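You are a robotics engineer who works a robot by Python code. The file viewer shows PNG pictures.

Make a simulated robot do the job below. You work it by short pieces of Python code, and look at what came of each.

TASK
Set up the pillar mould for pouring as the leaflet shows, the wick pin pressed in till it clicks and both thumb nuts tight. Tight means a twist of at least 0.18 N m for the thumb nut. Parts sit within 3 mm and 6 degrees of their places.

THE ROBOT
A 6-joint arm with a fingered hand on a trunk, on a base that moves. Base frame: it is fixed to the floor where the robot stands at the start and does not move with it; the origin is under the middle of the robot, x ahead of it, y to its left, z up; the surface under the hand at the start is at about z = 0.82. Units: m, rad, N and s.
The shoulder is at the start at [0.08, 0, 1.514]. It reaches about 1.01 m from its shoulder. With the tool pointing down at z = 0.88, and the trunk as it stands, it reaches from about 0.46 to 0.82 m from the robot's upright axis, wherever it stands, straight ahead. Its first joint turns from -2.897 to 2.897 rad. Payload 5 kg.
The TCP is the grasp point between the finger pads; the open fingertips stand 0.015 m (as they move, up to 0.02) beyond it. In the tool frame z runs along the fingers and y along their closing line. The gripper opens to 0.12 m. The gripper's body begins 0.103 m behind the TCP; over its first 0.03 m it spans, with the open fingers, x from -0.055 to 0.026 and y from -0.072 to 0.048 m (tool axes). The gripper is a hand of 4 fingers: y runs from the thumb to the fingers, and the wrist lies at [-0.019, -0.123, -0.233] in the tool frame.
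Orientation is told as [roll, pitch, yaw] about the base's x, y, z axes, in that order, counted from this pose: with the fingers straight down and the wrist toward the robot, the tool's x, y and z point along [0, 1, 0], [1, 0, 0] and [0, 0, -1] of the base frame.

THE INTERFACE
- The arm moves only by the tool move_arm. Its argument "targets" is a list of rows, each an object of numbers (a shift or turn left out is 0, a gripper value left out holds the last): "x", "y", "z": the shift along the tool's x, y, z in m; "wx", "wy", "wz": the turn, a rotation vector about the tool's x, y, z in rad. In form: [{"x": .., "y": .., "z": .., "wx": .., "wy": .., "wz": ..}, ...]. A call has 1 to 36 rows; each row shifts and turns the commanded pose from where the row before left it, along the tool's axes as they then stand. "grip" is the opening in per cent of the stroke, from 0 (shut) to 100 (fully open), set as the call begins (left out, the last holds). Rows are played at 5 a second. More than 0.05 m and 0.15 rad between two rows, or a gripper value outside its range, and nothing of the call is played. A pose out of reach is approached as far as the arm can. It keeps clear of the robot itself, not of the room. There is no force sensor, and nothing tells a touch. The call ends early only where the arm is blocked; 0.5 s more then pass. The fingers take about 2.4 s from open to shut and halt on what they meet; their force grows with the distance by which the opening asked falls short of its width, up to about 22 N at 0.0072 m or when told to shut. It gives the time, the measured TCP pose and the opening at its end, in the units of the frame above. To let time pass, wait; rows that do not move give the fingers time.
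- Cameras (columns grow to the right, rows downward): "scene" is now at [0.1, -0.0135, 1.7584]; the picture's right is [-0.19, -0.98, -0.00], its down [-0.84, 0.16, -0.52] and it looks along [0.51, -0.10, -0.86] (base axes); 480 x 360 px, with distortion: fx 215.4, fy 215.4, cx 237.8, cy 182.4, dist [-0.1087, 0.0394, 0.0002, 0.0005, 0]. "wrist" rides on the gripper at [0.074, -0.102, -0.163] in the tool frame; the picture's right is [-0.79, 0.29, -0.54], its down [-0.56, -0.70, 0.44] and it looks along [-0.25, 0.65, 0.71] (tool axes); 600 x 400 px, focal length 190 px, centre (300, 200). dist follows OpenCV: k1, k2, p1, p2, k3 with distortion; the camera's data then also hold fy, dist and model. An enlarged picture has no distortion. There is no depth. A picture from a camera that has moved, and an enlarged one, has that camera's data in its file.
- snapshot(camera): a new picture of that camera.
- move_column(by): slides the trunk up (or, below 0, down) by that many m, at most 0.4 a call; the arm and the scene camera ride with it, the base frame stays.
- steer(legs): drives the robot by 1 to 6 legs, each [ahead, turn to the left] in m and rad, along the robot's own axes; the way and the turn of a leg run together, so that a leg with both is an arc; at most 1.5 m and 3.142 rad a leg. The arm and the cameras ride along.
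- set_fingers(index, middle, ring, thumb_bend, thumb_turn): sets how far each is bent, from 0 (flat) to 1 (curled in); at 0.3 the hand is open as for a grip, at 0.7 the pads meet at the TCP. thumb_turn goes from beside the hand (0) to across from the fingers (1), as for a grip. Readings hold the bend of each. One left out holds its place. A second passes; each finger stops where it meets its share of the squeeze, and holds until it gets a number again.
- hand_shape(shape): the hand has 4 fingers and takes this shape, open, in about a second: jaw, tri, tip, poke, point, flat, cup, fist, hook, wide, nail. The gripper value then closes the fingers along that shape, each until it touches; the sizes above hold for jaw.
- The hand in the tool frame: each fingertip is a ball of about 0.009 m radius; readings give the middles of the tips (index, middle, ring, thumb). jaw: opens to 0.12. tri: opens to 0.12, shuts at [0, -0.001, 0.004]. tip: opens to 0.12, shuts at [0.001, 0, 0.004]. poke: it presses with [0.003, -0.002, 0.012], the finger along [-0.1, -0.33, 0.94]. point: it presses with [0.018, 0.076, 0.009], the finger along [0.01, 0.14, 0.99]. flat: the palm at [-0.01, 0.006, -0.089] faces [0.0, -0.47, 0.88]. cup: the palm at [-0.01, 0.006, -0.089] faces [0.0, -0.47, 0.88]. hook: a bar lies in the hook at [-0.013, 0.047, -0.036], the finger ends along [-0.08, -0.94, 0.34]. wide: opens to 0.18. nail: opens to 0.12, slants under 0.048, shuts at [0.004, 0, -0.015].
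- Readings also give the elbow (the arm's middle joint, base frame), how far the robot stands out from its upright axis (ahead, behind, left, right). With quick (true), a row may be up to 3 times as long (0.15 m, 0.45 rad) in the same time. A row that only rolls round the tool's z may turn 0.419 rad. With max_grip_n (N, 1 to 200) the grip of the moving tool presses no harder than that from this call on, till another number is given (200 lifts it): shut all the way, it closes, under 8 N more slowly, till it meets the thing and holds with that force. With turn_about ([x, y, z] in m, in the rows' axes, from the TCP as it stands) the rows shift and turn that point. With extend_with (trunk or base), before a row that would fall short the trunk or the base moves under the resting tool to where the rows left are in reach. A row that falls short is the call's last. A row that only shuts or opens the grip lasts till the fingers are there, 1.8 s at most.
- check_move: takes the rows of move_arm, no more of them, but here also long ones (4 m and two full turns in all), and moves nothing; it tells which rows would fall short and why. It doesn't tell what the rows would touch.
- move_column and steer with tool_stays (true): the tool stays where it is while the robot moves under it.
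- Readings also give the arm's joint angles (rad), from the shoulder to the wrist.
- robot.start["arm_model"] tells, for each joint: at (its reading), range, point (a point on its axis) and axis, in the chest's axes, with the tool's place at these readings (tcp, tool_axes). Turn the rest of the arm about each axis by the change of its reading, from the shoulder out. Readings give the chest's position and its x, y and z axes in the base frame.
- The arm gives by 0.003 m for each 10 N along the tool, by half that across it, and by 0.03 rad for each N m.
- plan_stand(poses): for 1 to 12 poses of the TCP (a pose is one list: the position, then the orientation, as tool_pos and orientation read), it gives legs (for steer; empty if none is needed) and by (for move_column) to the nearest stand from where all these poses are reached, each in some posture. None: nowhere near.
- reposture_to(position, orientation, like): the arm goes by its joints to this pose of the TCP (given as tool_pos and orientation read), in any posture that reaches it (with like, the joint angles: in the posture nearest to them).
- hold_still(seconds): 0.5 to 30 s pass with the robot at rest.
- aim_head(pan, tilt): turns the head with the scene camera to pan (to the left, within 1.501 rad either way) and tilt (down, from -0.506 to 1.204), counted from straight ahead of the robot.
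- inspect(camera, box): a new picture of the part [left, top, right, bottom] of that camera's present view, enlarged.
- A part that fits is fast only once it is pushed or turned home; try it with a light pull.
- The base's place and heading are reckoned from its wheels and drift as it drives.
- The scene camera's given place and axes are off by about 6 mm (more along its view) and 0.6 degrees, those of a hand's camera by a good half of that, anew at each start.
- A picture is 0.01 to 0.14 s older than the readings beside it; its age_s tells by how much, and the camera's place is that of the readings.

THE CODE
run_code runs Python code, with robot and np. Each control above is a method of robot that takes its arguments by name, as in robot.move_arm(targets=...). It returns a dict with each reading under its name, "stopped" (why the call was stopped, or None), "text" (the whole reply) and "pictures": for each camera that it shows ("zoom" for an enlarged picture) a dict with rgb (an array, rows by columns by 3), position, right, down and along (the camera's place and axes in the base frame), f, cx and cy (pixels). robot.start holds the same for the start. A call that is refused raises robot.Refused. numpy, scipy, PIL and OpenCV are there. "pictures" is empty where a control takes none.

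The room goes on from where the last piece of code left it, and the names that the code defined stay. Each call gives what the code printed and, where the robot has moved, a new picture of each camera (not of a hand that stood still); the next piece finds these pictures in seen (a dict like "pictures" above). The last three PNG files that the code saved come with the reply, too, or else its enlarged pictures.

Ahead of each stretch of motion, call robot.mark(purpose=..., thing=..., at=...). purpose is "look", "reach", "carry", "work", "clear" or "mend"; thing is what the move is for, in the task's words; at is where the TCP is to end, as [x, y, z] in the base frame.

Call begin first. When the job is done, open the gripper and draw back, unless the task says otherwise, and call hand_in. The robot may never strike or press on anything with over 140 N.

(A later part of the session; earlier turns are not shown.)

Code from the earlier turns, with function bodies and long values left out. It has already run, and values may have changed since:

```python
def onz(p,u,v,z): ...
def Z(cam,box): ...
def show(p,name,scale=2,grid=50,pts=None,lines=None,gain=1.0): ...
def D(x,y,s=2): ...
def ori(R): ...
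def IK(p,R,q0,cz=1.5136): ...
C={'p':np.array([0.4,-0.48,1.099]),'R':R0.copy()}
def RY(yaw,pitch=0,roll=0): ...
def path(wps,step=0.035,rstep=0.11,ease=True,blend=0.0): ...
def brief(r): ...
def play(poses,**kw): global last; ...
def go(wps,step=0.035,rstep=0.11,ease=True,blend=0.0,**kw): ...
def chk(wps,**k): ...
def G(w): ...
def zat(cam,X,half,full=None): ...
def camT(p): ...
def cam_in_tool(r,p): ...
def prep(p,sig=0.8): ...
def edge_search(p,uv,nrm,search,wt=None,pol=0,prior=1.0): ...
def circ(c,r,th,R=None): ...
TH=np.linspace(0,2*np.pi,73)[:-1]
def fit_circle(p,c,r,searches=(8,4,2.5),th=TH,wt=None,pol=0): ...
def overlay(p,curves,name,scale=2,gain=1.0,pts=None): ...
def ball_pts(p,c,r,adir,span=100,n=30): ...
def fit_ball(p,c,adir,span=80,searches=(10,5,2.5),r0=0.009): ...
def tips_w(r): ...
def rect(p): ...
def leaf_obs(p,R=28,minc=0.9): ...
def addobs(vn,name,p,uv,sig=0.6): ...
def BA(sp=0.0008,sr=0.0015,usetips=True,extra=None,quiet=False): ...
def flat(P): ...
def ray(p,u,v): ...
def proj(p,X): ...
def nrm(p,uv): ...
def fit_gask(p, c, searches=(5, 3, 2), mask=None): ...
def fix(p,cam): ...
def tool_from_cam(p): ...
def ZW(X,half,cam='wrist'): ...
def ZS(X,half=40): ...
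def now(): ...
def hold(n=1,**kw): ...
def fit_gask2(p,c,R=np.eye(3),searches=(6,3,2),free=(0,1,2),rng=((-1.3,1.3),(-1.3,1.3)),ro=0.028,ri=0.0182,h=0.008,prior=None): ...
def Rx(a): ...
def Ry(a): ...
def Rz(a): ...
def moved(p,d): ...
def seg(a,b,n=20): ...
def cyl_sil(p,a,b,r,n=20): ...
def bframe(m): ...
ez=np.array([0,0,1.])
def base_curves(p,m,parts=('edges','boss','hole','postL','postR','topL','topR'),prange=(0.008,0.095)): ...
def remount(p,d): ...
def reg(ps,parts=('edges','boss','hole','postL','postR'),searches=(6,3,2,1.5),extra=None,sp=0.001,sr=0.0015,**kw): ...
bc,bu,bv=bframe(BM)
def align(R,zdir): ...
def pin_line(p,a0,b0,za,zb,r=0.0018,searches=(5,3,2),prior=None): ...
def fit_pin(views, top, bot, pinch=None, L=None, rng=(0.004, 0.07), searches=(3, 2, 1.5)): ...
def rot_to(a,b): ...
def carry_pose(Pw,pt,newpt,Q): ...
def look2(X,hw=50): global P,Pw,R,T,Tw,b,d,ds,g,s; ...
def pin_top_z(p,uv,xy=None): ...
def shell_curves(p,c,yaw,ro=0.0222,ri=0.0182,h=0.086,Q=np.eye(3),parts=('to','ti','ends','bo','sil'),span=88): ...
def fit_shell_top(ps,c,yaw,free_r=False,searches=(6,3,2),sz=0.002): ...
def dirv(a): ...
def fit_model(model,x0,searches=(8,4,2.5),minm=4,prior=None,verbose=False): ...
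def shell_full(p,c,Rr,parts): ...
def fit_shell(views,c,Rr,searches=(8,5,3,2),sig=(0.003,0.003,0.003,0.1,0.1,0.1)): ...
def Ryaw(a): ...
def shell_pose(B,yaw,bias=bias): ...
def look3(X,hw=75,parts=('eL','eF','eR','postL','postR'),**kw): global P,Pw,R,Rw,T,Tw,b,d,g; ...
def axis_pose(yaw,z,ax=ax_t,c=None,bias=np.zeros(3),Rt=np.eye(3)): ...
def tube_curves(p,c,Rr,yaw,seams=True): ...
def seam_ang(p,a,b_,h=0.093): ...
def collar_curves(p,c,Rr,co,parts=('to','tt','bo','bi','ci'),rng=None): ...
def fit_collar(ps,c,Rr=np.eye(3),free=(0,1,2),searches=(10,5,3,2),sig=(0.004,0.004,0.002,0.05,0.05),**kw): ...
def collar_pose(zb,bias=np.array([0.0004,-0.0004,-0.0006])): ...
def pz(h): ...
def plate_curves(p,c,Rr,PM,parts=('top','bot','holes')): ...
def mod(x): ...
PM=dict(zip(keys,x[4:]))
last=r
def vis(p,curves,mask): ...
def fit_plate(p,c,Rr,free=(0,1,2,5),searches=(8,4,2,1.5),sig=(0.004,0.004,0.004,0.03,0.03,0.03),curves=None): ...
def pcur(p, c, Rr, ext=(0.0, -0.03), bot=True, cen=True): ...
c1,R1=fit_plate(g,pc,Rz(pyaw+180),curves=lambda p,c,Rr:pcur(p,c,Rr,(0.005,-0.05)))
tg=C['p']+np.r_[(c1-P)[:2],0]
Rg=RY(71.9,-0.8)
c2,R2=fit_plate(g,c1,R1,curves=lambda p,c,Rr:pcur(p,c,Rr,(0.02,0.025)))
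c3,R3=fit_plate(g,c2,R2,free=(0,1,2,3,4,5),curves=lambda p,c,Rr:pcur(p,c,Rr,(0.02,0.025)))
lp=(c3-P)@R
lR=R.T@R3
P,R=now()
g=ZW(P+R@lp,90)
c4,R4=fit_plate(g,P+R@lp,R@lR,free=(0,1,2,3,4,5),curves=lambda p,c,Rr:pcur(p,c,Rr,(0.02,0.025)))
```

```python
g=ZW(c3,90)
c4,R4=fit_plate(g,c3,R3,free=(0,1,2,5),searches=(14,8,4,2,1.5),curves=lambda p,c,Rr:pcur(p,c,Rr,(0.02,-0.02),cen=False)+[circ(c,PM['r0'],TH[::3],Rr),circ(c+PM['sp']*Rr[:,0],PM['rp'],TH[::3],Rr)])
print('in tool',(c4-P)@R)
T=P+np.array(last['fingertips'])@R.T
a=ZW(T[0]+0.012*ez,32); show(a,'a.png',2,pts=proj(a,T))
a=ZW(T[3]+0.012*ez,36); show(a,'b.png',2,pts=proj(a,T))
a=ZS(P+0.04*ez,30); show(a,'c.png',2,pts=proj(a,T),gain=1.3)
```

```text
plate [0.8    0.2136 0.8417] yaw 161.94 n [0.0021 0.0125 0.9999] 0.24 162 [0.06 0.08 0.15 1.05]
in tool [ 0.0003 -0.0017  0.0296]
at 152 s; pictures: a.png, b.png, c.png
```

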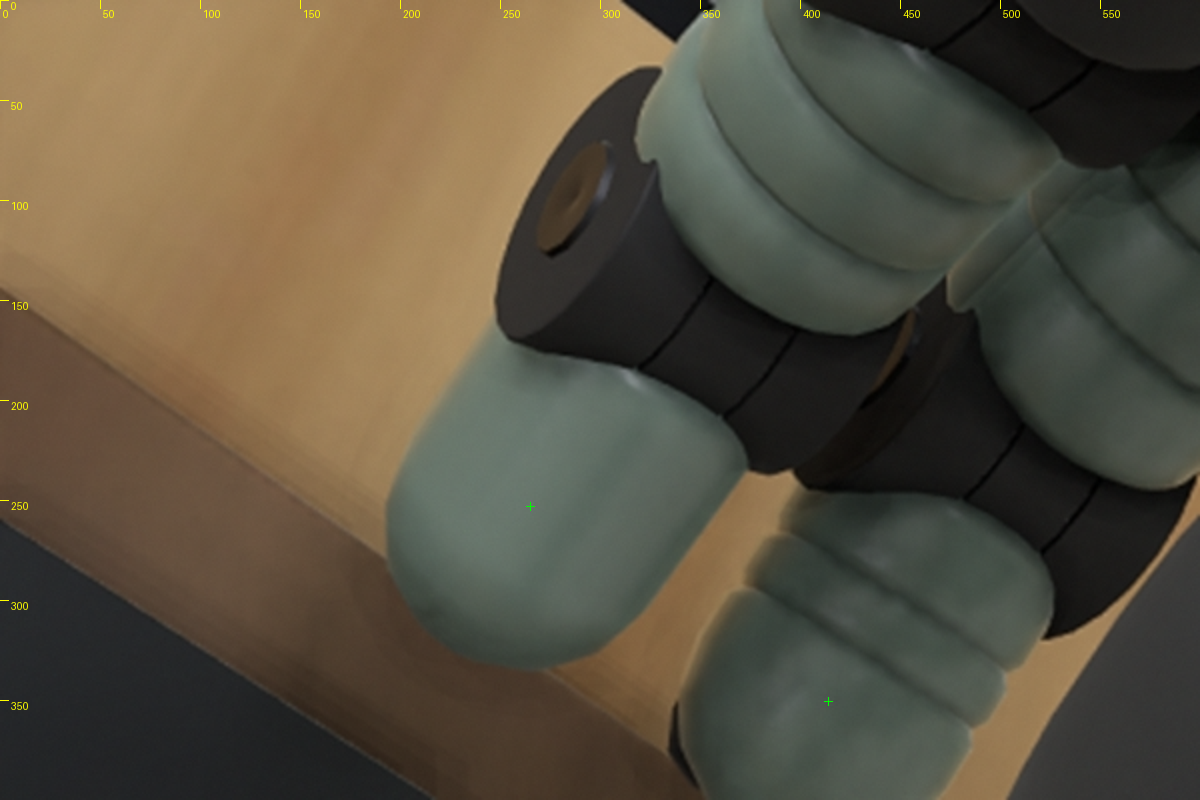

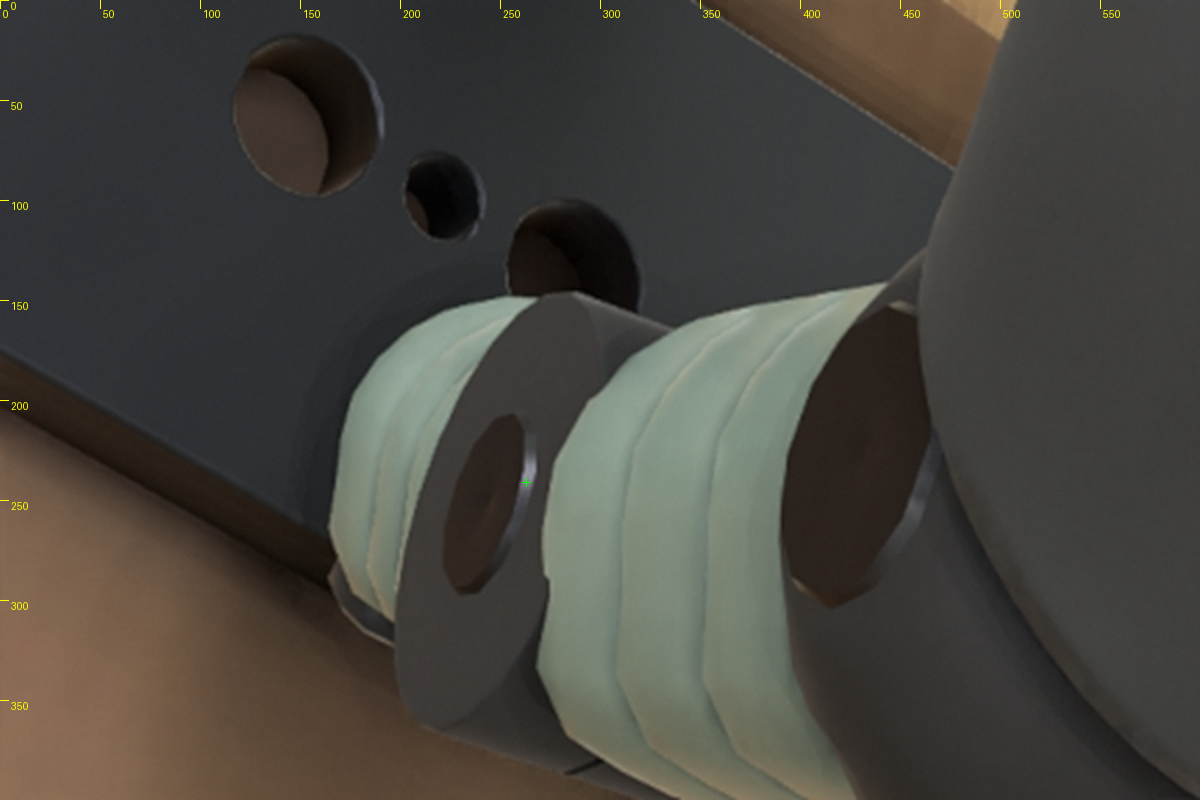

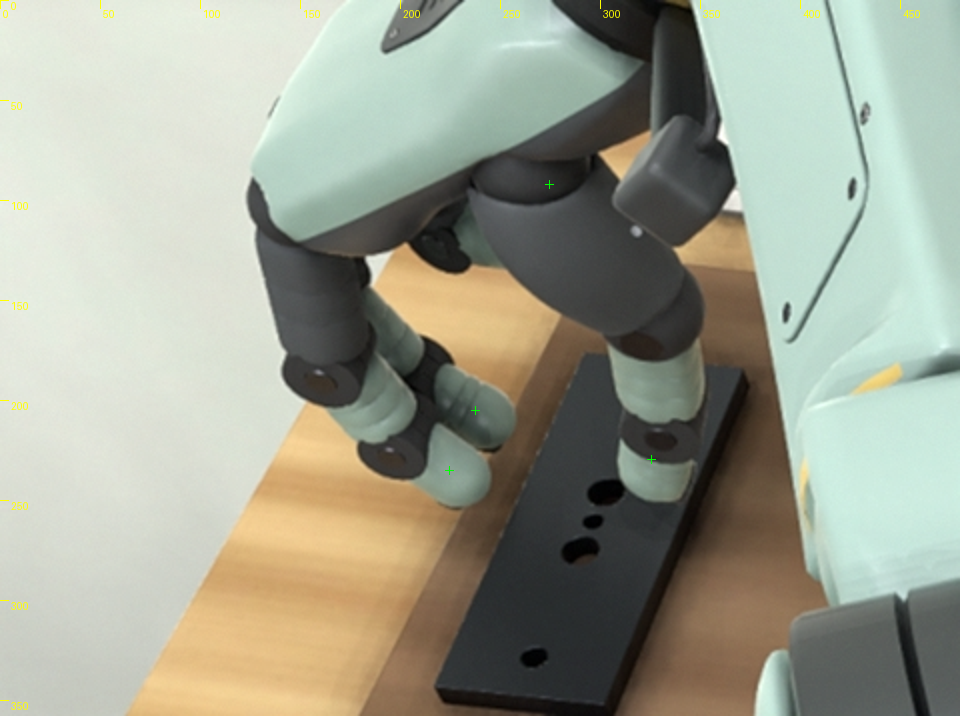

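```python
robot.mark(purpose='mend',thing='top plate',at=[c4[0],c4[1],0.845])
r=robot.hand_shape(shape='nail'); last=r; brief(r)
tg=C['p']+np.r_[(c4-P)[:2],-0.008]
go([(tg,RY(72.0))],grip=G(0.054),max_grip_n=7); hold(4)
P,R=now(); T=P+np.array(last['fingertips'])@R.T
a=ZS(P+0.025*ez,22); show(a,'c.png',2,pts=proj(a,T),gain=1.3)
g=ZW(P,70); show(g,'a.png',2,pts=proj(g,T),gain=1.3)
```

```text
t 153.1 stopped None 
 pos [0.8005 0.2176 0.8721] cmd [0.8001 0.2161 0.8705] ori [ 0.34 -0.8  71.68] cmd [ 0.  -0.8 71.9] 
 w 0.1144 bend [0.3, 0.91, 0.95, 0.34, 0.98] q [-0.127, 1.002, 0.0, 0.675, 0.6, -1.393, -1.143] chest [0.0008, 0.0005, 1.2901] 
 tips [[0.001, 0.0682, 0.003], [-0.0126, -0.0047, -0.0508], [-0.0331, -0.0086, -0.0644], [0.0002, -0.0681, 0.0028]]
t 154.0 stopped None 
 pos [0.7984 0.2164 0.8628] cmd [0.7993 0.2151 0.8625] ori [ 0.29  0.   71.96] cmd [ 0.  0. 72.] 
 w 0.0792 bend [0.41, 0.93, 0.95, 0.44, 0.99] q [-0.131, 1.005, 0.0, 0.649, 0.588, -1.382, -1.157] chest [0.0008, 0.0006, 1.2901] 
 tips [[0.0004, 0.052, 0.0051], [-0.0117, -0.0038, -0.0549], [-0.0331, -0.0086, -0.0644], [-0.0002, -0.0458, 0.0036]]
t 155.2 stopped None 
 pos [0.7984 0.2159 0.8629] cmd [0.7993 0.2151 0.8625] ori [ 0.29  0.   71.96] cmd [ 0.  0. 72.] 
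 w 0.0544 bend [0.59, 0.93, 0.95, 0.42, 1.0] q [-0.129, 1.005, 0.0, 0.649, 0.588, -1.382, -1.155] chest [0.0008, 0.0005, 1.2901] 
 tips [[0.0011, 0.0364, -0.0102], [-0.0117, -0.0038, -0.0549], [-0.0331, -0.0086, -0.0644], [0.0008, -0.0376, -0.0107]]
 true~ [0.7993 0.2129 0.8648] [ 0.38 -0.11 71.82]  err [ 0.0596 -2.1784  2.3268]
at 155 s; pictures: scene, wrist, c.png, a.png
```

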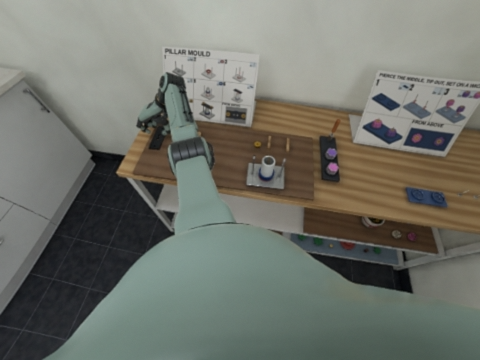

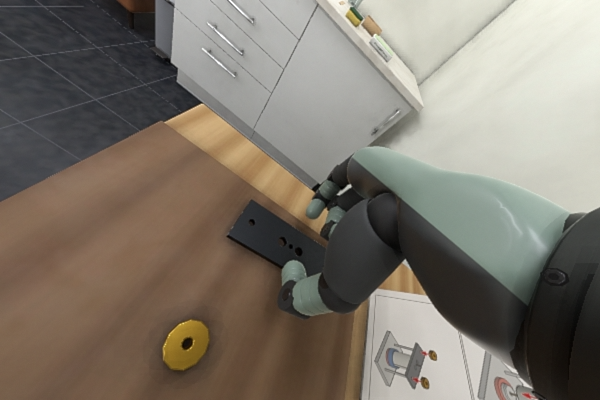

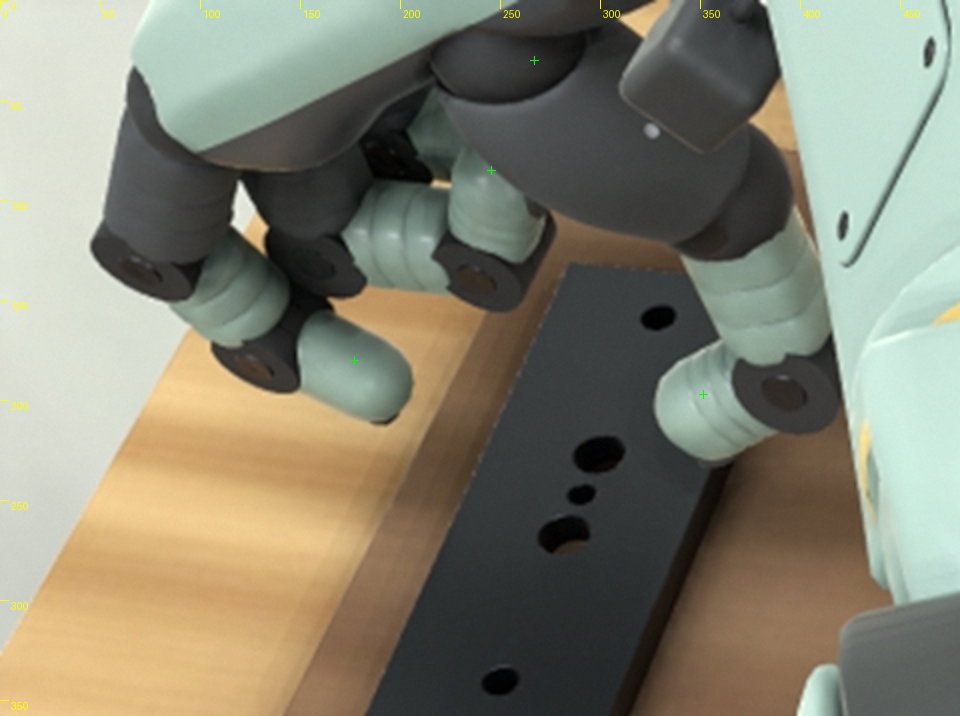

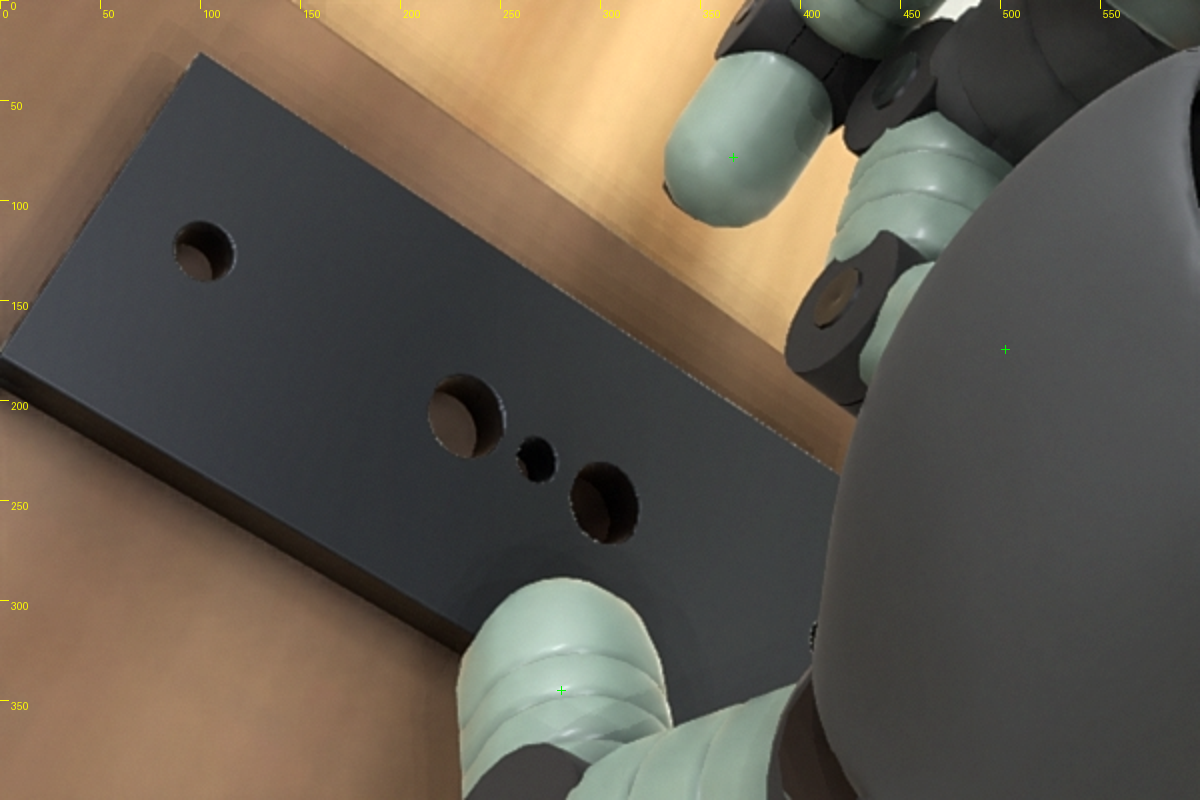

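```python
c5,R5=fit_plate(g,c4,Rz(161.9),free=(0,1,2,5),searches=(14,8,4,2,1.5),curves=lambda p,c,Rr:pcur(p,c,Rr,(0.02,-0.03)))
print('in tool',(c5-P)@R)
def sph_from(p,pts,xt):
    ds=np.array([ray(p,*D(*a))[1] for a in pts]); ds/=np.linalg.norm(ds,axis=1)[:,None]
    w=np.linalg.lstsq(ds,np.ones(len(ds)),rcond=None)[0]; ca=1/np.linalg.norm(w); n=w*ca
    o=(p['position']-P)@R; nt=n@R; s=(xt-o[0])/nt[0]
    return (o+s*nt)*1000, s*np.sqrt(1-ca**2)*1000
print(sph_from(g,[(666,160),(672,192),(695,217),(730,227),(765,217),(785,195)],0.001))
print(sph_from(g,[(459,680),(475,630),(510,592),(565,577),(615,593),(648,635),(665,690)],0.0005))
# side view
def onx(p,u,v,xt):
    o,d_=ray(p,u,v); o=(o-P)@R; d_=d_@R; return (o+d_*(xt-o[0])/d_[0])*1000
print('view dir',(ray(a,*D(500,400))[1])@R)
for nm,uv,xt in (('idx end',(412,383),0),('idx nail',(385,424),0),('idx pin',(255,368),0.010),('th end',(655,408),0),('th nail',(712,467),0),('th pin',(785,393),0.012),('ctr',(581,494),0)):
    print(nm,onx(a,*D(*uv),xt).round(1))
```

```text
plate [0.8009 0.2137 0.8427] yaw 161.94 n [0. 0. 1.] 0.36 185 [0.06 0.06 0.12 0.83]
in tool [-0.0014  0.0012  0.0222]
(array([ 1.    , 35.7749, -9.3471]), np.float64(8.393301036184669))
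(array([  0.5   , -36.708 ,  -9.6658]), np.float64(10.510588707430136))
view dir [-0.5987  0.4408  0.6687]
idx end [ 0.  26.8 -4.1]
idx nail [ 0.  37.6  9.3]
idx pin [ 10.   52.5 -14.8]
th end [  0.  -25.1  -4.2]
th nail [  0.  -32.3  12. ]
th pin [ 12.  -62.7 -25.9]
ctr [ 0.   0.2 24.8]
at 155 s; pictures: none, as the robot has not moved
```

```python
s=robot.snapshot(camera='scene')['pictures']['scene']
a1=Z('scene',[125,155,185,200]); a1=fix(a1,'scene'); show(a1,'a.png',2,gain=1.2)
a2=fix(Z('scene',[280,170,340,215]),'scene'); show(a2,'b.png',2,gain=1.2)
a3=fix(Z('wrist',[130,85,280,185]),'wrist'); show(a3,'c.png',2,gain=1.2)
```

```text
at 155 s; pictures: a.png, b.png, c.png
```

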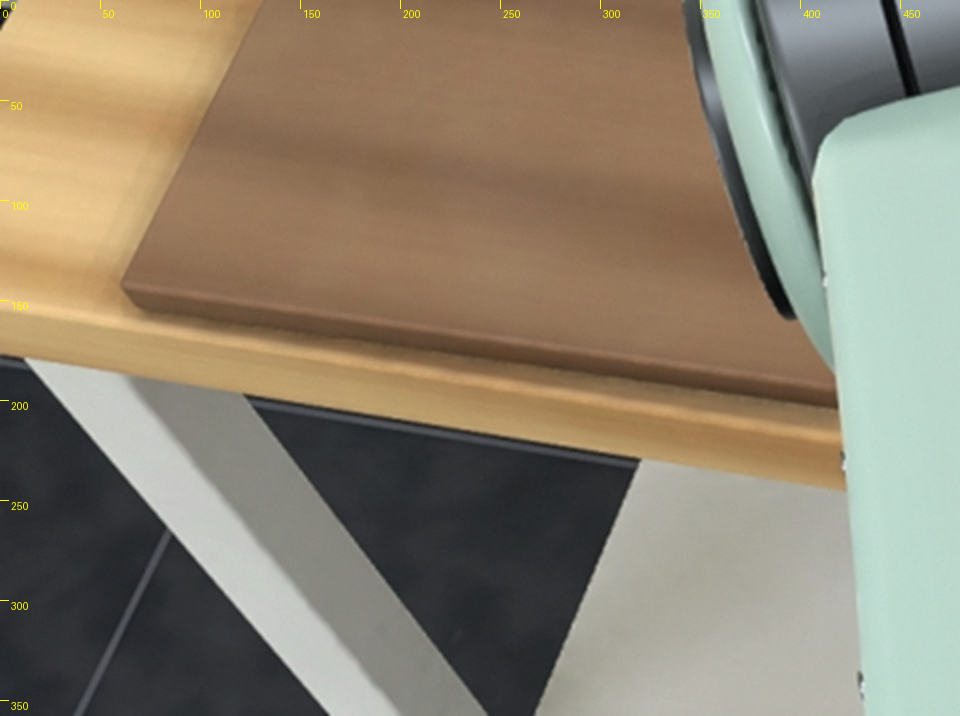

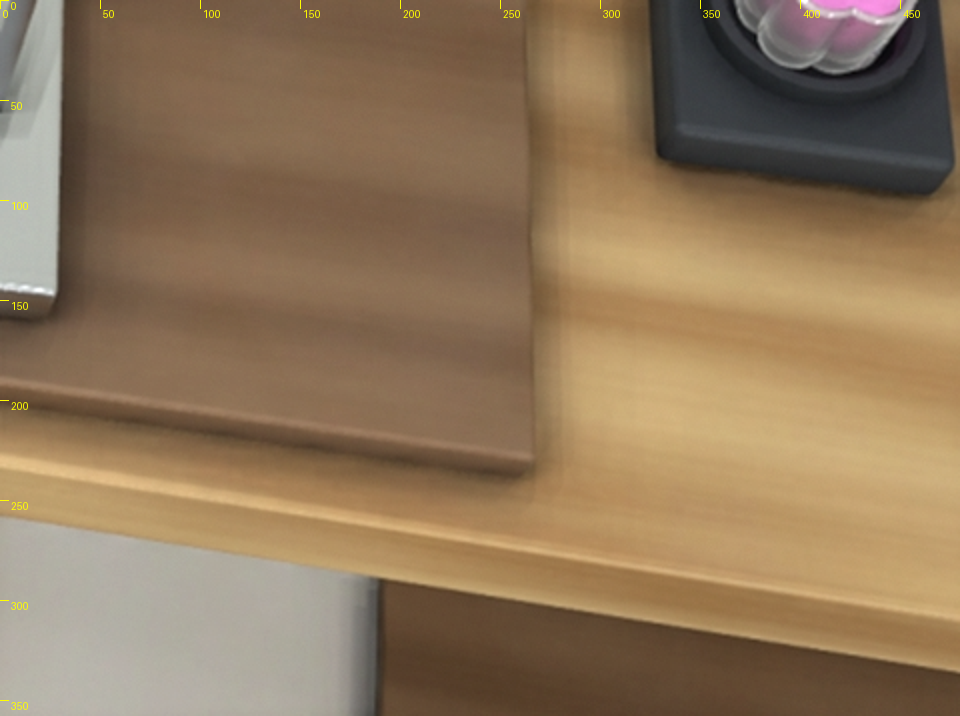

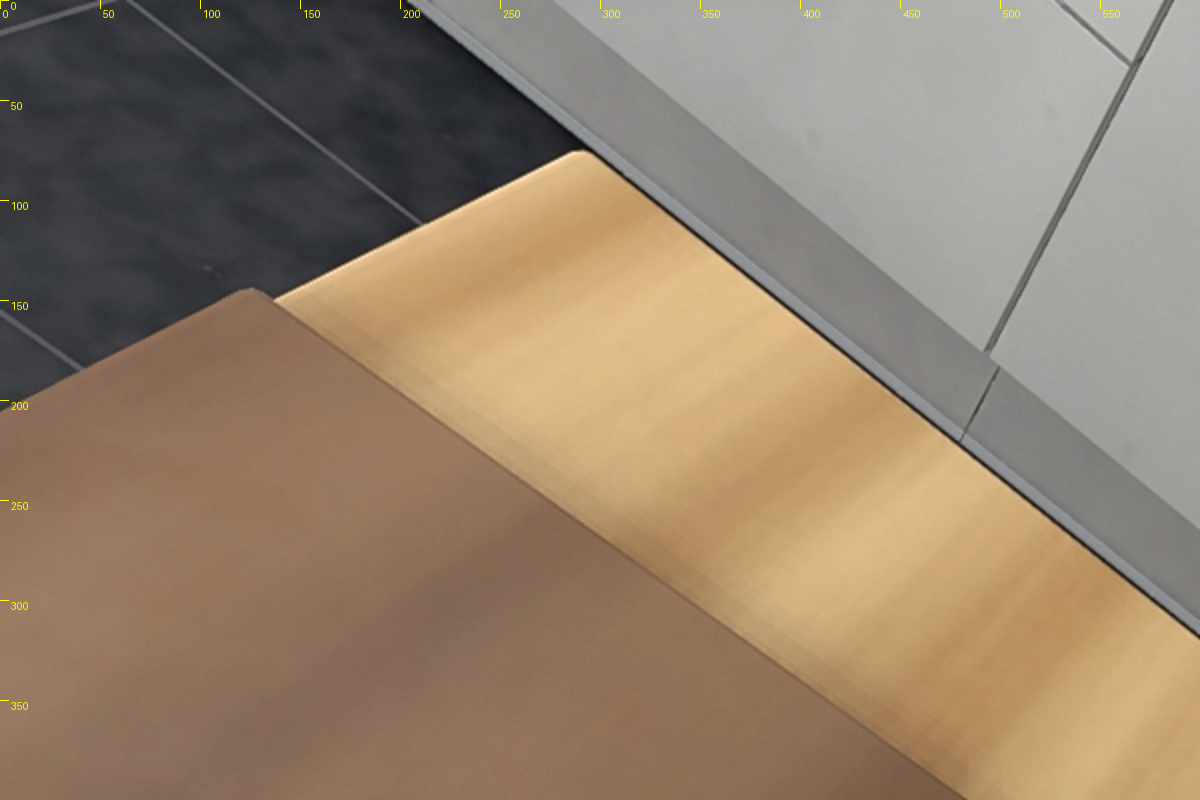

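```python
Xc=onz(a1,*D(123,285),0.8325); print(Xc)
for h in (0.008,0.010,0.012,0.014,0.016): print(h,(proj(a1,np.array([Xc-h*ez]))[0]*2).round(1))
Xd=onz(a1,*D(600,353),0.8325)
for h in (0.010,0.012,0.014): print(h,(proj(a1,np.array([Xd-h*ez]))[0]*2).round(1))
for uv,z_ in (((250,287),0.8335),((585,148),0.8215),((1190,632),0.8215)):
    X=onz(a3,*D(*uv),z_); print(X,((X-c5)@R5*1000).round(1))
```

```text
[0.6322 0.3193 0.8325]
0.008 [135.9 301.5]
0.01 [139.2 305.7]
0.012 [142.4 309.9]
0.014 [145.7 314. ]
0.016 [149.  318.2]
0.01 [611.5 373.3]
0.012 [613.9 377.4]
0.014 [616.2 381.5]
[0.6345 0.3218 0.8335] [191.7 -51.1  -9.2]
[0.6581 0.3958 0.8215] [ 192.3 -128.7  -21.2]
[0.7826 0.3481 0.8215] [  59.1 -122.1  -21.2]
at 155 s; pictures: none, as the robot has not moved
```

```python
qq=np.array(last['joint angles']); yv=dirv(71.9)
for cz in (1.29,1.26,1.23,1.2):
    for dy,pt,z_ in ((0.026,8.5,0.841),(0.026,8.5,0.88)):
        q_,e=IK(np.r_[c5[:2]+dy*yv[:2],z_],RY(71.9,pt),qq,cz); print(cz,z_,q_.round(2),round(e*1000,1))
for z_ in (0.99,0.95):
    q_,e=IK(np.r_[bc[:2],z_],RY(-17.7,8.5),np.array([0.3,0.2,0,1.9,0.5,-1.6,-0.8]),1.514); print(q_.round(2),e)
```

```text
1.29 0.841 [-0.21  1.21  0.    0.21  0.46 -1.17 -1.18] 8.9
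1.29 0.88 [-0.2   1.26  0.    0.21  0.45 -1.23 -1.15] 1.7
1.26 0.841 [-0.2   1.25  0.    0.21  0.46 -1.22 -1.16] 3.2
1.26 0.88 [-0.2   1.21  0.    0.41  0.44 -1.37 -1.08] 0.0
1.23 0.841 [-0.2   1.22  0.    0.36  0.44 -1.34 -1.1 ] 0.0
1.23 0.88 [-0.2   1.2   0.    0.51  0.43 -1.46 -1.04] 0.0
1.2 0.841 [-0.2   1.2   0.    0.48  0.43 -1.44 -1.06] 0.0
1.2 0.88 [-0.2   1.22  0.    0.57  0.43 -1.52 -1.01] 0.0
[ 0.5   0.09  0.    1.97  0.09 -1.57 -0.17] 3.4768819631338735e-12
[ 0.5   0.06  0.    1.88  0.09 -1.46 -0.18] 3.9234680413139346e-14
at 155 s; pictures: none, as the robot has not moved
```

```python
r=robot.move_column(by=-0.09,tool_stays=True); last=r; brief(r)
r=robot.hand_shape(shape='tri'); last=r; brief(r)
P,R=now(); g=ZW(c5,90)
c6,R6=fit_plate(g,c5,R5,free=(0,1,2,5),searches=(14,8,4,2,1.5),curves=lambda p,c,Rr:pcur(p,c,Rr,(0.02,-0.03)))
print('in tool',(c6-P)@R)
overlay(g,pcur(g,c6,R6,(0.02,-0.03)),'a.png',gain=1.5)
```

```text
t 157.2 stopped None 
 pos [0.7985 0.2148 0.8629] cmd [0.7993 0.2151 0.8625] ori [ 0.17 -0.06 71.96] cmd [ 0.  0. 72.] 
 w 0.0544 bend [0.59, 0.93, 0.95, 0.42, 1.0] q [-0.129, 1.042, 0.0, 0.841, 0.578, -1.571, -1.031] chest [-0.0004, 0.0004, 1.2004] 
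 tips [[0.0011, 0.0364, -0.0102], [-0.0117, -0.0038, -0.0549], [-0.0331, -0.0086, -0.0644], [0.0008, -0.0376, -0.0107]]
t 158.1 stopped None 
 pos [0.7985 0.2149 0.8626] cmd [0.7993 0.2151 0.8625] ori [ 0.17 -0.06 71.96] cmd [ 0.  0. 72.] 
 w 0.1083 bend [0.31, 0.35, 0.95, 0.34, 0.98] q [-0.131, 1.042, 0.0, 0.841, 0.578, -1.571, -1.031] chest [-0.0004, 0.0005, 1.2003] 
 tips [[0.011, 0.0668, 0.004], [-0.0112, 0.0608, 0.0056], [-0.0331, -0.0086, -0.0644], [0.0016, -0.0676, 0.0024]]
 true~ [0.7985 0.2137 0.8632] [ 0.28 -0.16 71.91]  err [-0.7696 -1.394   0.7223]
 plate [0.7989 0.214  0.8418] yaw 162.02 n [0. 0. 1.] 0.29 186 [0.07 0.07 0.15 0.93]
in tool [-0.0004  0.0004  0.0214]
at 159 s; pictures: scene, wrist, a.png
```

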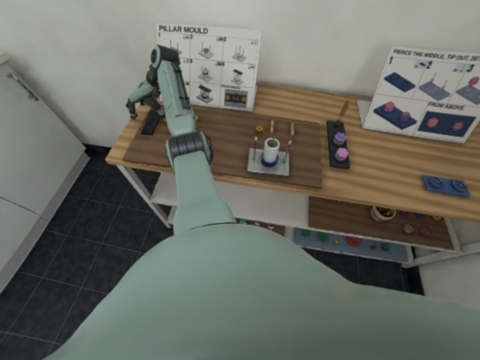

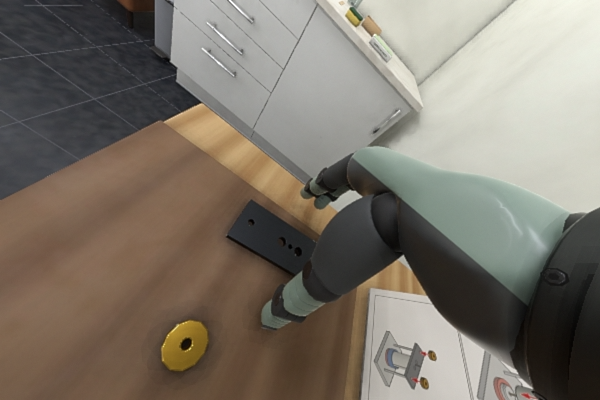

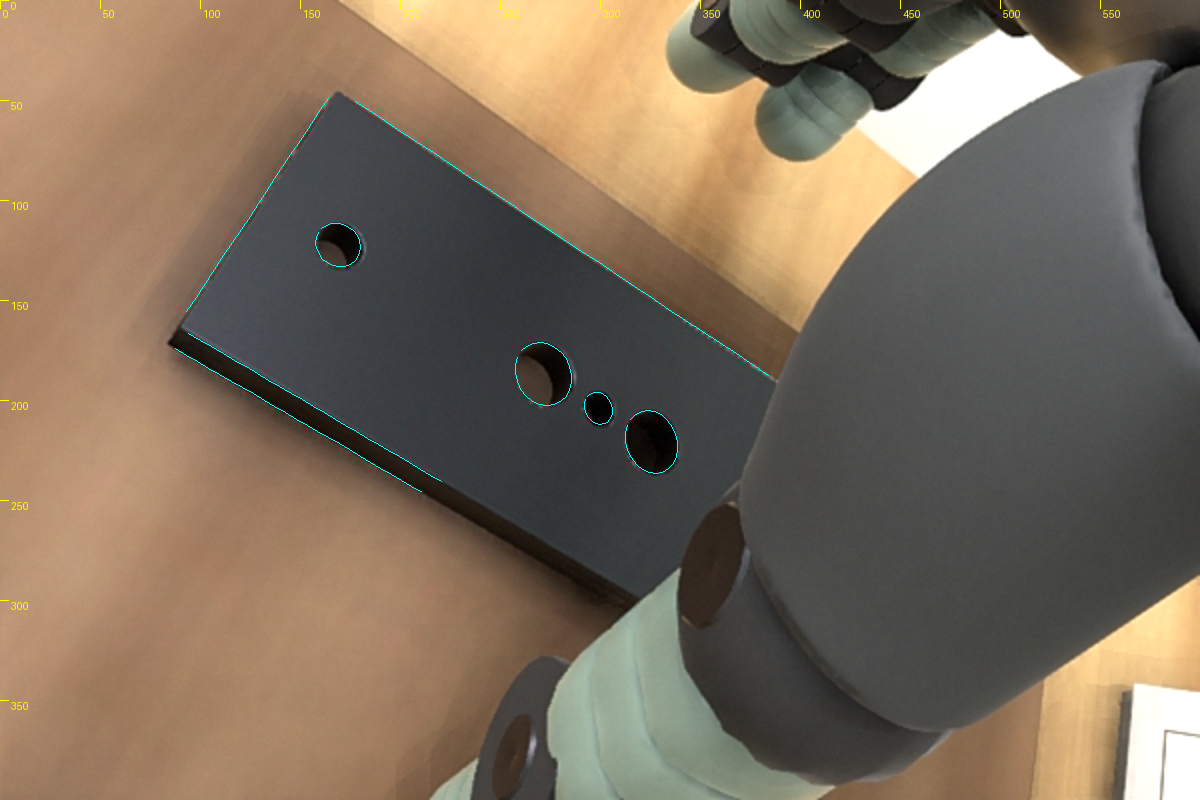

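```python
base_xy=C['p'][:2]+(c6-P)[:2]
def ppose(dy,th,zc=0.8420,yt=0.0395):
    t=np.radians(th); return (np.r_[base_xy+dy*yv[:2], zc-yt*np.sin(t)+0.004*np.cos(t)],RY(72.0,th))
wp=[ppose(0.001,0,0.857),ppose(0.001,0,0.854),ppose(0.001,0,0.850),ppose(0.001,0,0.846),ppose(0.002,0,0.8425),ppose(0.006,0),ppose(0.011,0),ppose(0.016,1.5),ppose(0.020,4),ppose(0.0235,6.5),ppose(0.026,8.2)]
play(wp,grip=G(0.060),max_grip_n=14)
P,R=now(); T=P+np.array(last['fingertips'])@R.T
c7=c6+0.019*yv; g=ZW(c7,90)
a=ZS(P+0.01*ez,22); show(a,'c.png',2,pts=proj(a,T),gain=1.3)
show(g,'a.png',2,gain=1.5)
```

```text
t 163.5 stopped None 
 pos [0.8065 0.2404 0.8407] cmd [0.8078 0.2401 0.8403] ori [ 0.11  8.19 72.14] cmd [-0.   8.2 72. ] 
 w 0.0613 bend [0.5, 0.5, 0.95, 0.49, 1.0] q [-0.206, 1.189, 0.0, 0.508, 0.436, -1.445, -1.051] chest [-0.0004, 0.0003, 1.2003] 
 tips [[0.0111, 0.0391, 0.0052], [-0.0118, 0.0397, 0.0039], [-0.0331, -0.0086, -0.0644], [-0.0002, -0.042, 0.0042]]
 true~ [0.8068 0.2387 0.8403] [ 0.23  8.17 71.96]  err [-0.9728 -1.4786  0.0124]
at 164 s; pictures: scene, wrist, c.png, a.png
```

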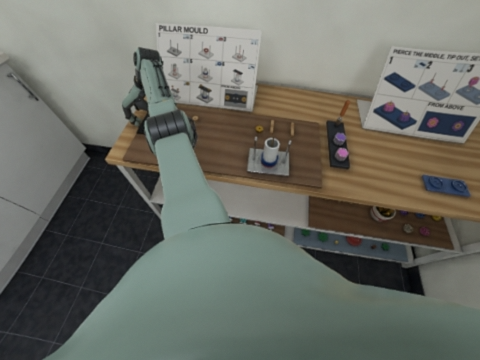

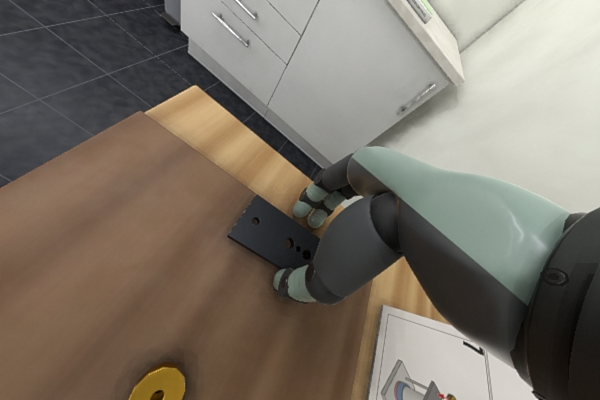

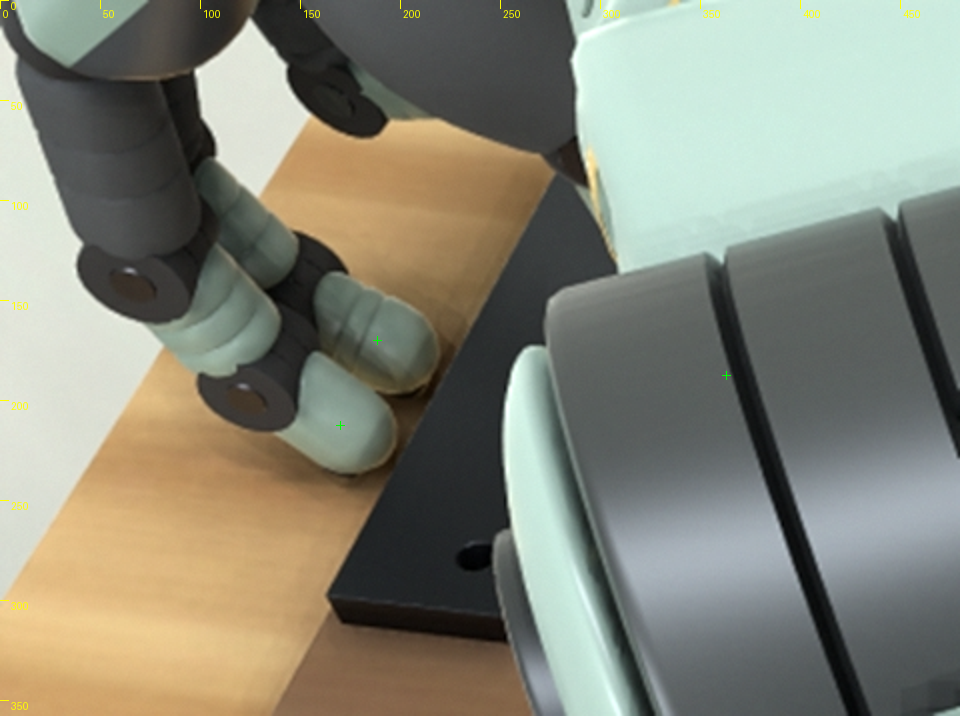

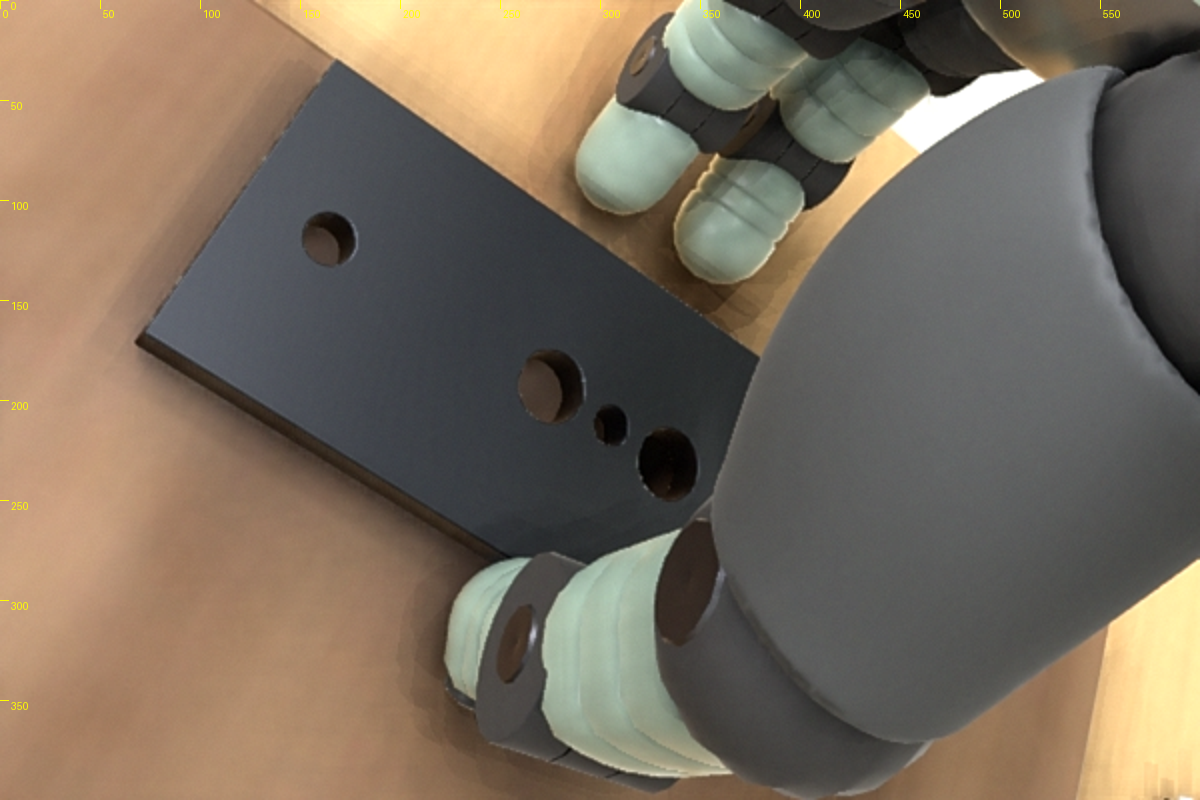

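```python
c7,R7=fit_plate(g,c7,R6,free=(0,1,2,5),searches=(14,8,4,2,1.5),curves=lambda p,c,Rr:pcur(p,c,Rr,(0.02,0.025)))
print('in tool',(c7-P)@R)
print('tips rel plate (along, across toward thumb, up)\n',((T-c7)@R7*1000).round(1))
for uv in ((260,3),(320,50)):
    X=onz(g,*D(*uv),c7[2]-0.0075); print('mat edge',((X-c7)@R7*1000).round(1))
overlay(g,pcur(g,c7,R7,(0.02,0.025)),'a.png',gain=1.5)
```

```text
plate [0.8054 0.2303 0.8404] yaw 160.91 n [0. 0. 1.] 0.37 186 [0.05 0.05 0.11 0.86]
in tool [-0.0012 -0.0083  0.0011]
tips rel plate (along, across toward thumb, up)
 [[ 13.2 -46.1 -10.8]
 [ -9.7 -47.3  -9.7]
 [-32.   -9.6  64.7]
 [  0.4  33.8   1.7]]
mat edge [ 79.5 -29.   -7.5]
mat edge [ 67.9 -28.3  -7.5]
at 164 s; pictures: a.png
```

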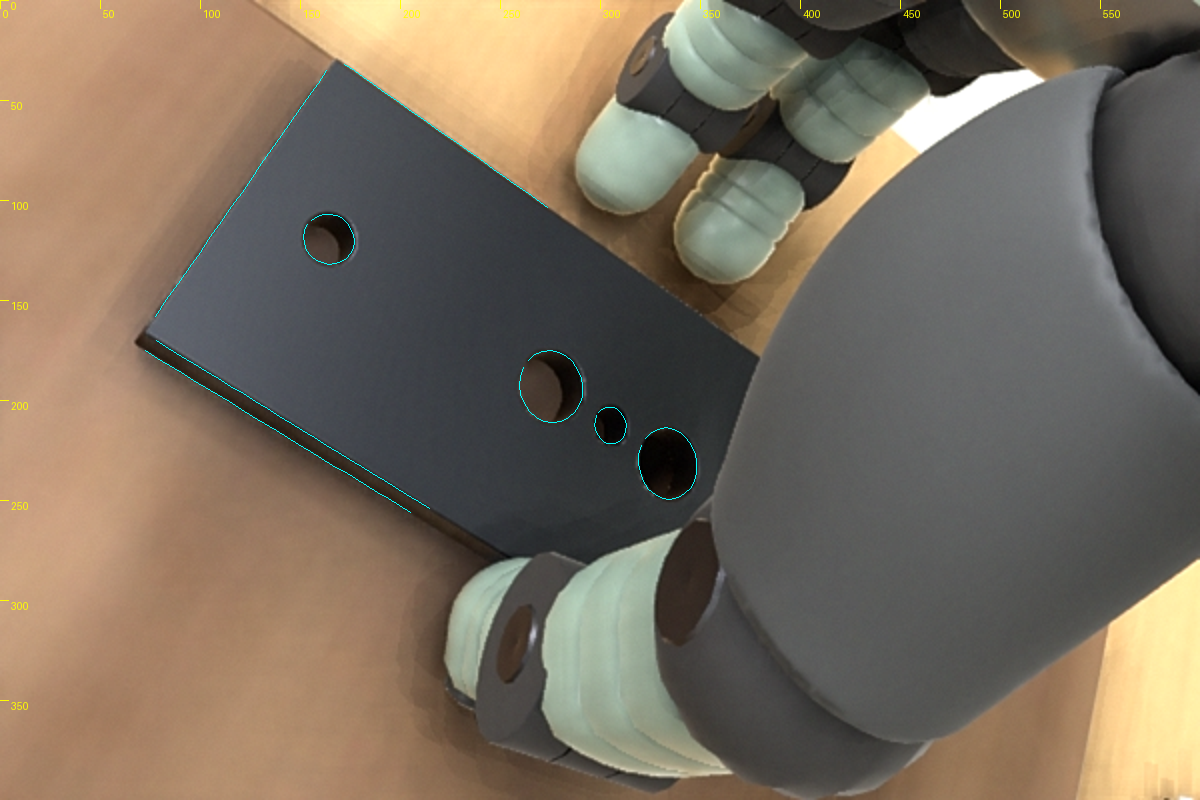

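```python
play([ppose(0.029,8.0),ppose(0.032,7.8)])
hold(1,grip=G(0.036),max_grip_n=12); hold(2)
P,R=now(); T=P+np.array(last['fingertips'])@R.T
c8=c7+0.011*yv; g=ZW(c8,90)
c8,R8=fit_plate(g,c8,R7,free=(0,1,2,3,4,5),searches=(14,8,4,2,1.5),curves=lambda p,c,Rr:pcur(p,c,Rr,(0.02,0.025)))
print('in tool',(c8-P)@R)
print('tips rel plate (along, across toward thumb, up)\n',((T-c8)@R8*1000).round(1))
overlay(g,pcur(g,c8,R8,(0.02,0.025)),'a.png',gain=1.5)
a=ZS(P+0.01*ez,22); show(a,'c.png',2,gain=1.3)
```

```text
t 164.3 stopped None 
 pos [0.8089 0.245  0.8422] cmd [0.8097 0.2458 0.8406] ori [ 0.17  7.62 72.02] cmd [ 0.   7.8 72. ] 
 w 0.0599 bend [0.5, 0.5, 0.95, 0.5, 1.0] q [-0.209, 1.206, 0.0, 0.469, 0.445, -1.421, -1.056] chest [-0.0003, 0.0003, 1.2003] 
 tips [[0.0111, 0.0391, 0.0052], [-0.0118, 0.0397, 0.0039], [-0.0331, -0.0086, -0.0644], [0.0003, -0.0399, 0.0038]]
t 165.8 stopped None 
 pos [0.809  0.2469 0.8425] cmd [0.8097 0.2458 0.8406] ori [ 0.17  7.62 72.02] cmd [ 0.   7.8 72. ] 
 w 0.0463 bend [0.55, 0.55, 1.0, 0.54, 1.0] q [-0.209, 1.208, 0.0, 0.469, 0.443, -1.421, -1.056] chest [-0.0005, 0.0004, 1.2004] 
 tips [[0.0112, 0.0315, 0.0041], [-0.0107, 0.0314, 0.0047], [-0.0331, -0.0064, -0.075], [-0.001, -0.0322, 0.003]]
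t 166.4 stopped None 
 pos [0.8089 0.2468 0.8426] cmd [0.8097 0.2458 0.8406] ori [ 0.17  7.62 71.96] cmd [ 0.   7.8 72. ] 
 w 0.0457 bend [0.55, 0.55, 1.0, 0.55, 1.0] q [-0.209, 1.208, 0.0, 0.469, 0.443, -1.421, -1.054] chest [-0.0006, 0.0005, 1.2004] 
 tips [[0.0112, 0.0315, 0.0041], [-0.0107, 0.0314, 0.0047], [-0.0331, -0.0057, -0.0769], [-0.001, -0.0322, 0.003]]
 true~ [0.8084 0.2456 0.8415] [ 0.24  7.57 71.9 ]  err [-1.2611 -0.2119  0.942 ]
 plate [0.8087 0.2436 0.8411] yaw 160.15 n [0.0085 0.0164 0.9998] 0.22 186 [0.07 0.06 0.15 2.96 5.26 1.86]
in tool [-0.0009 -0.0018  0.0006]
tips rel plate (along, across toward thumb, up)
 [[ 13.1 -32.3  -7.2]
 [ -8.8 -32.8  -7.8]
 [-32.1  -5.9  77.4]
 [ -1.   30.5   1.1]]
at 166 s; pictures: scene, wrist, a.png, c.png
```

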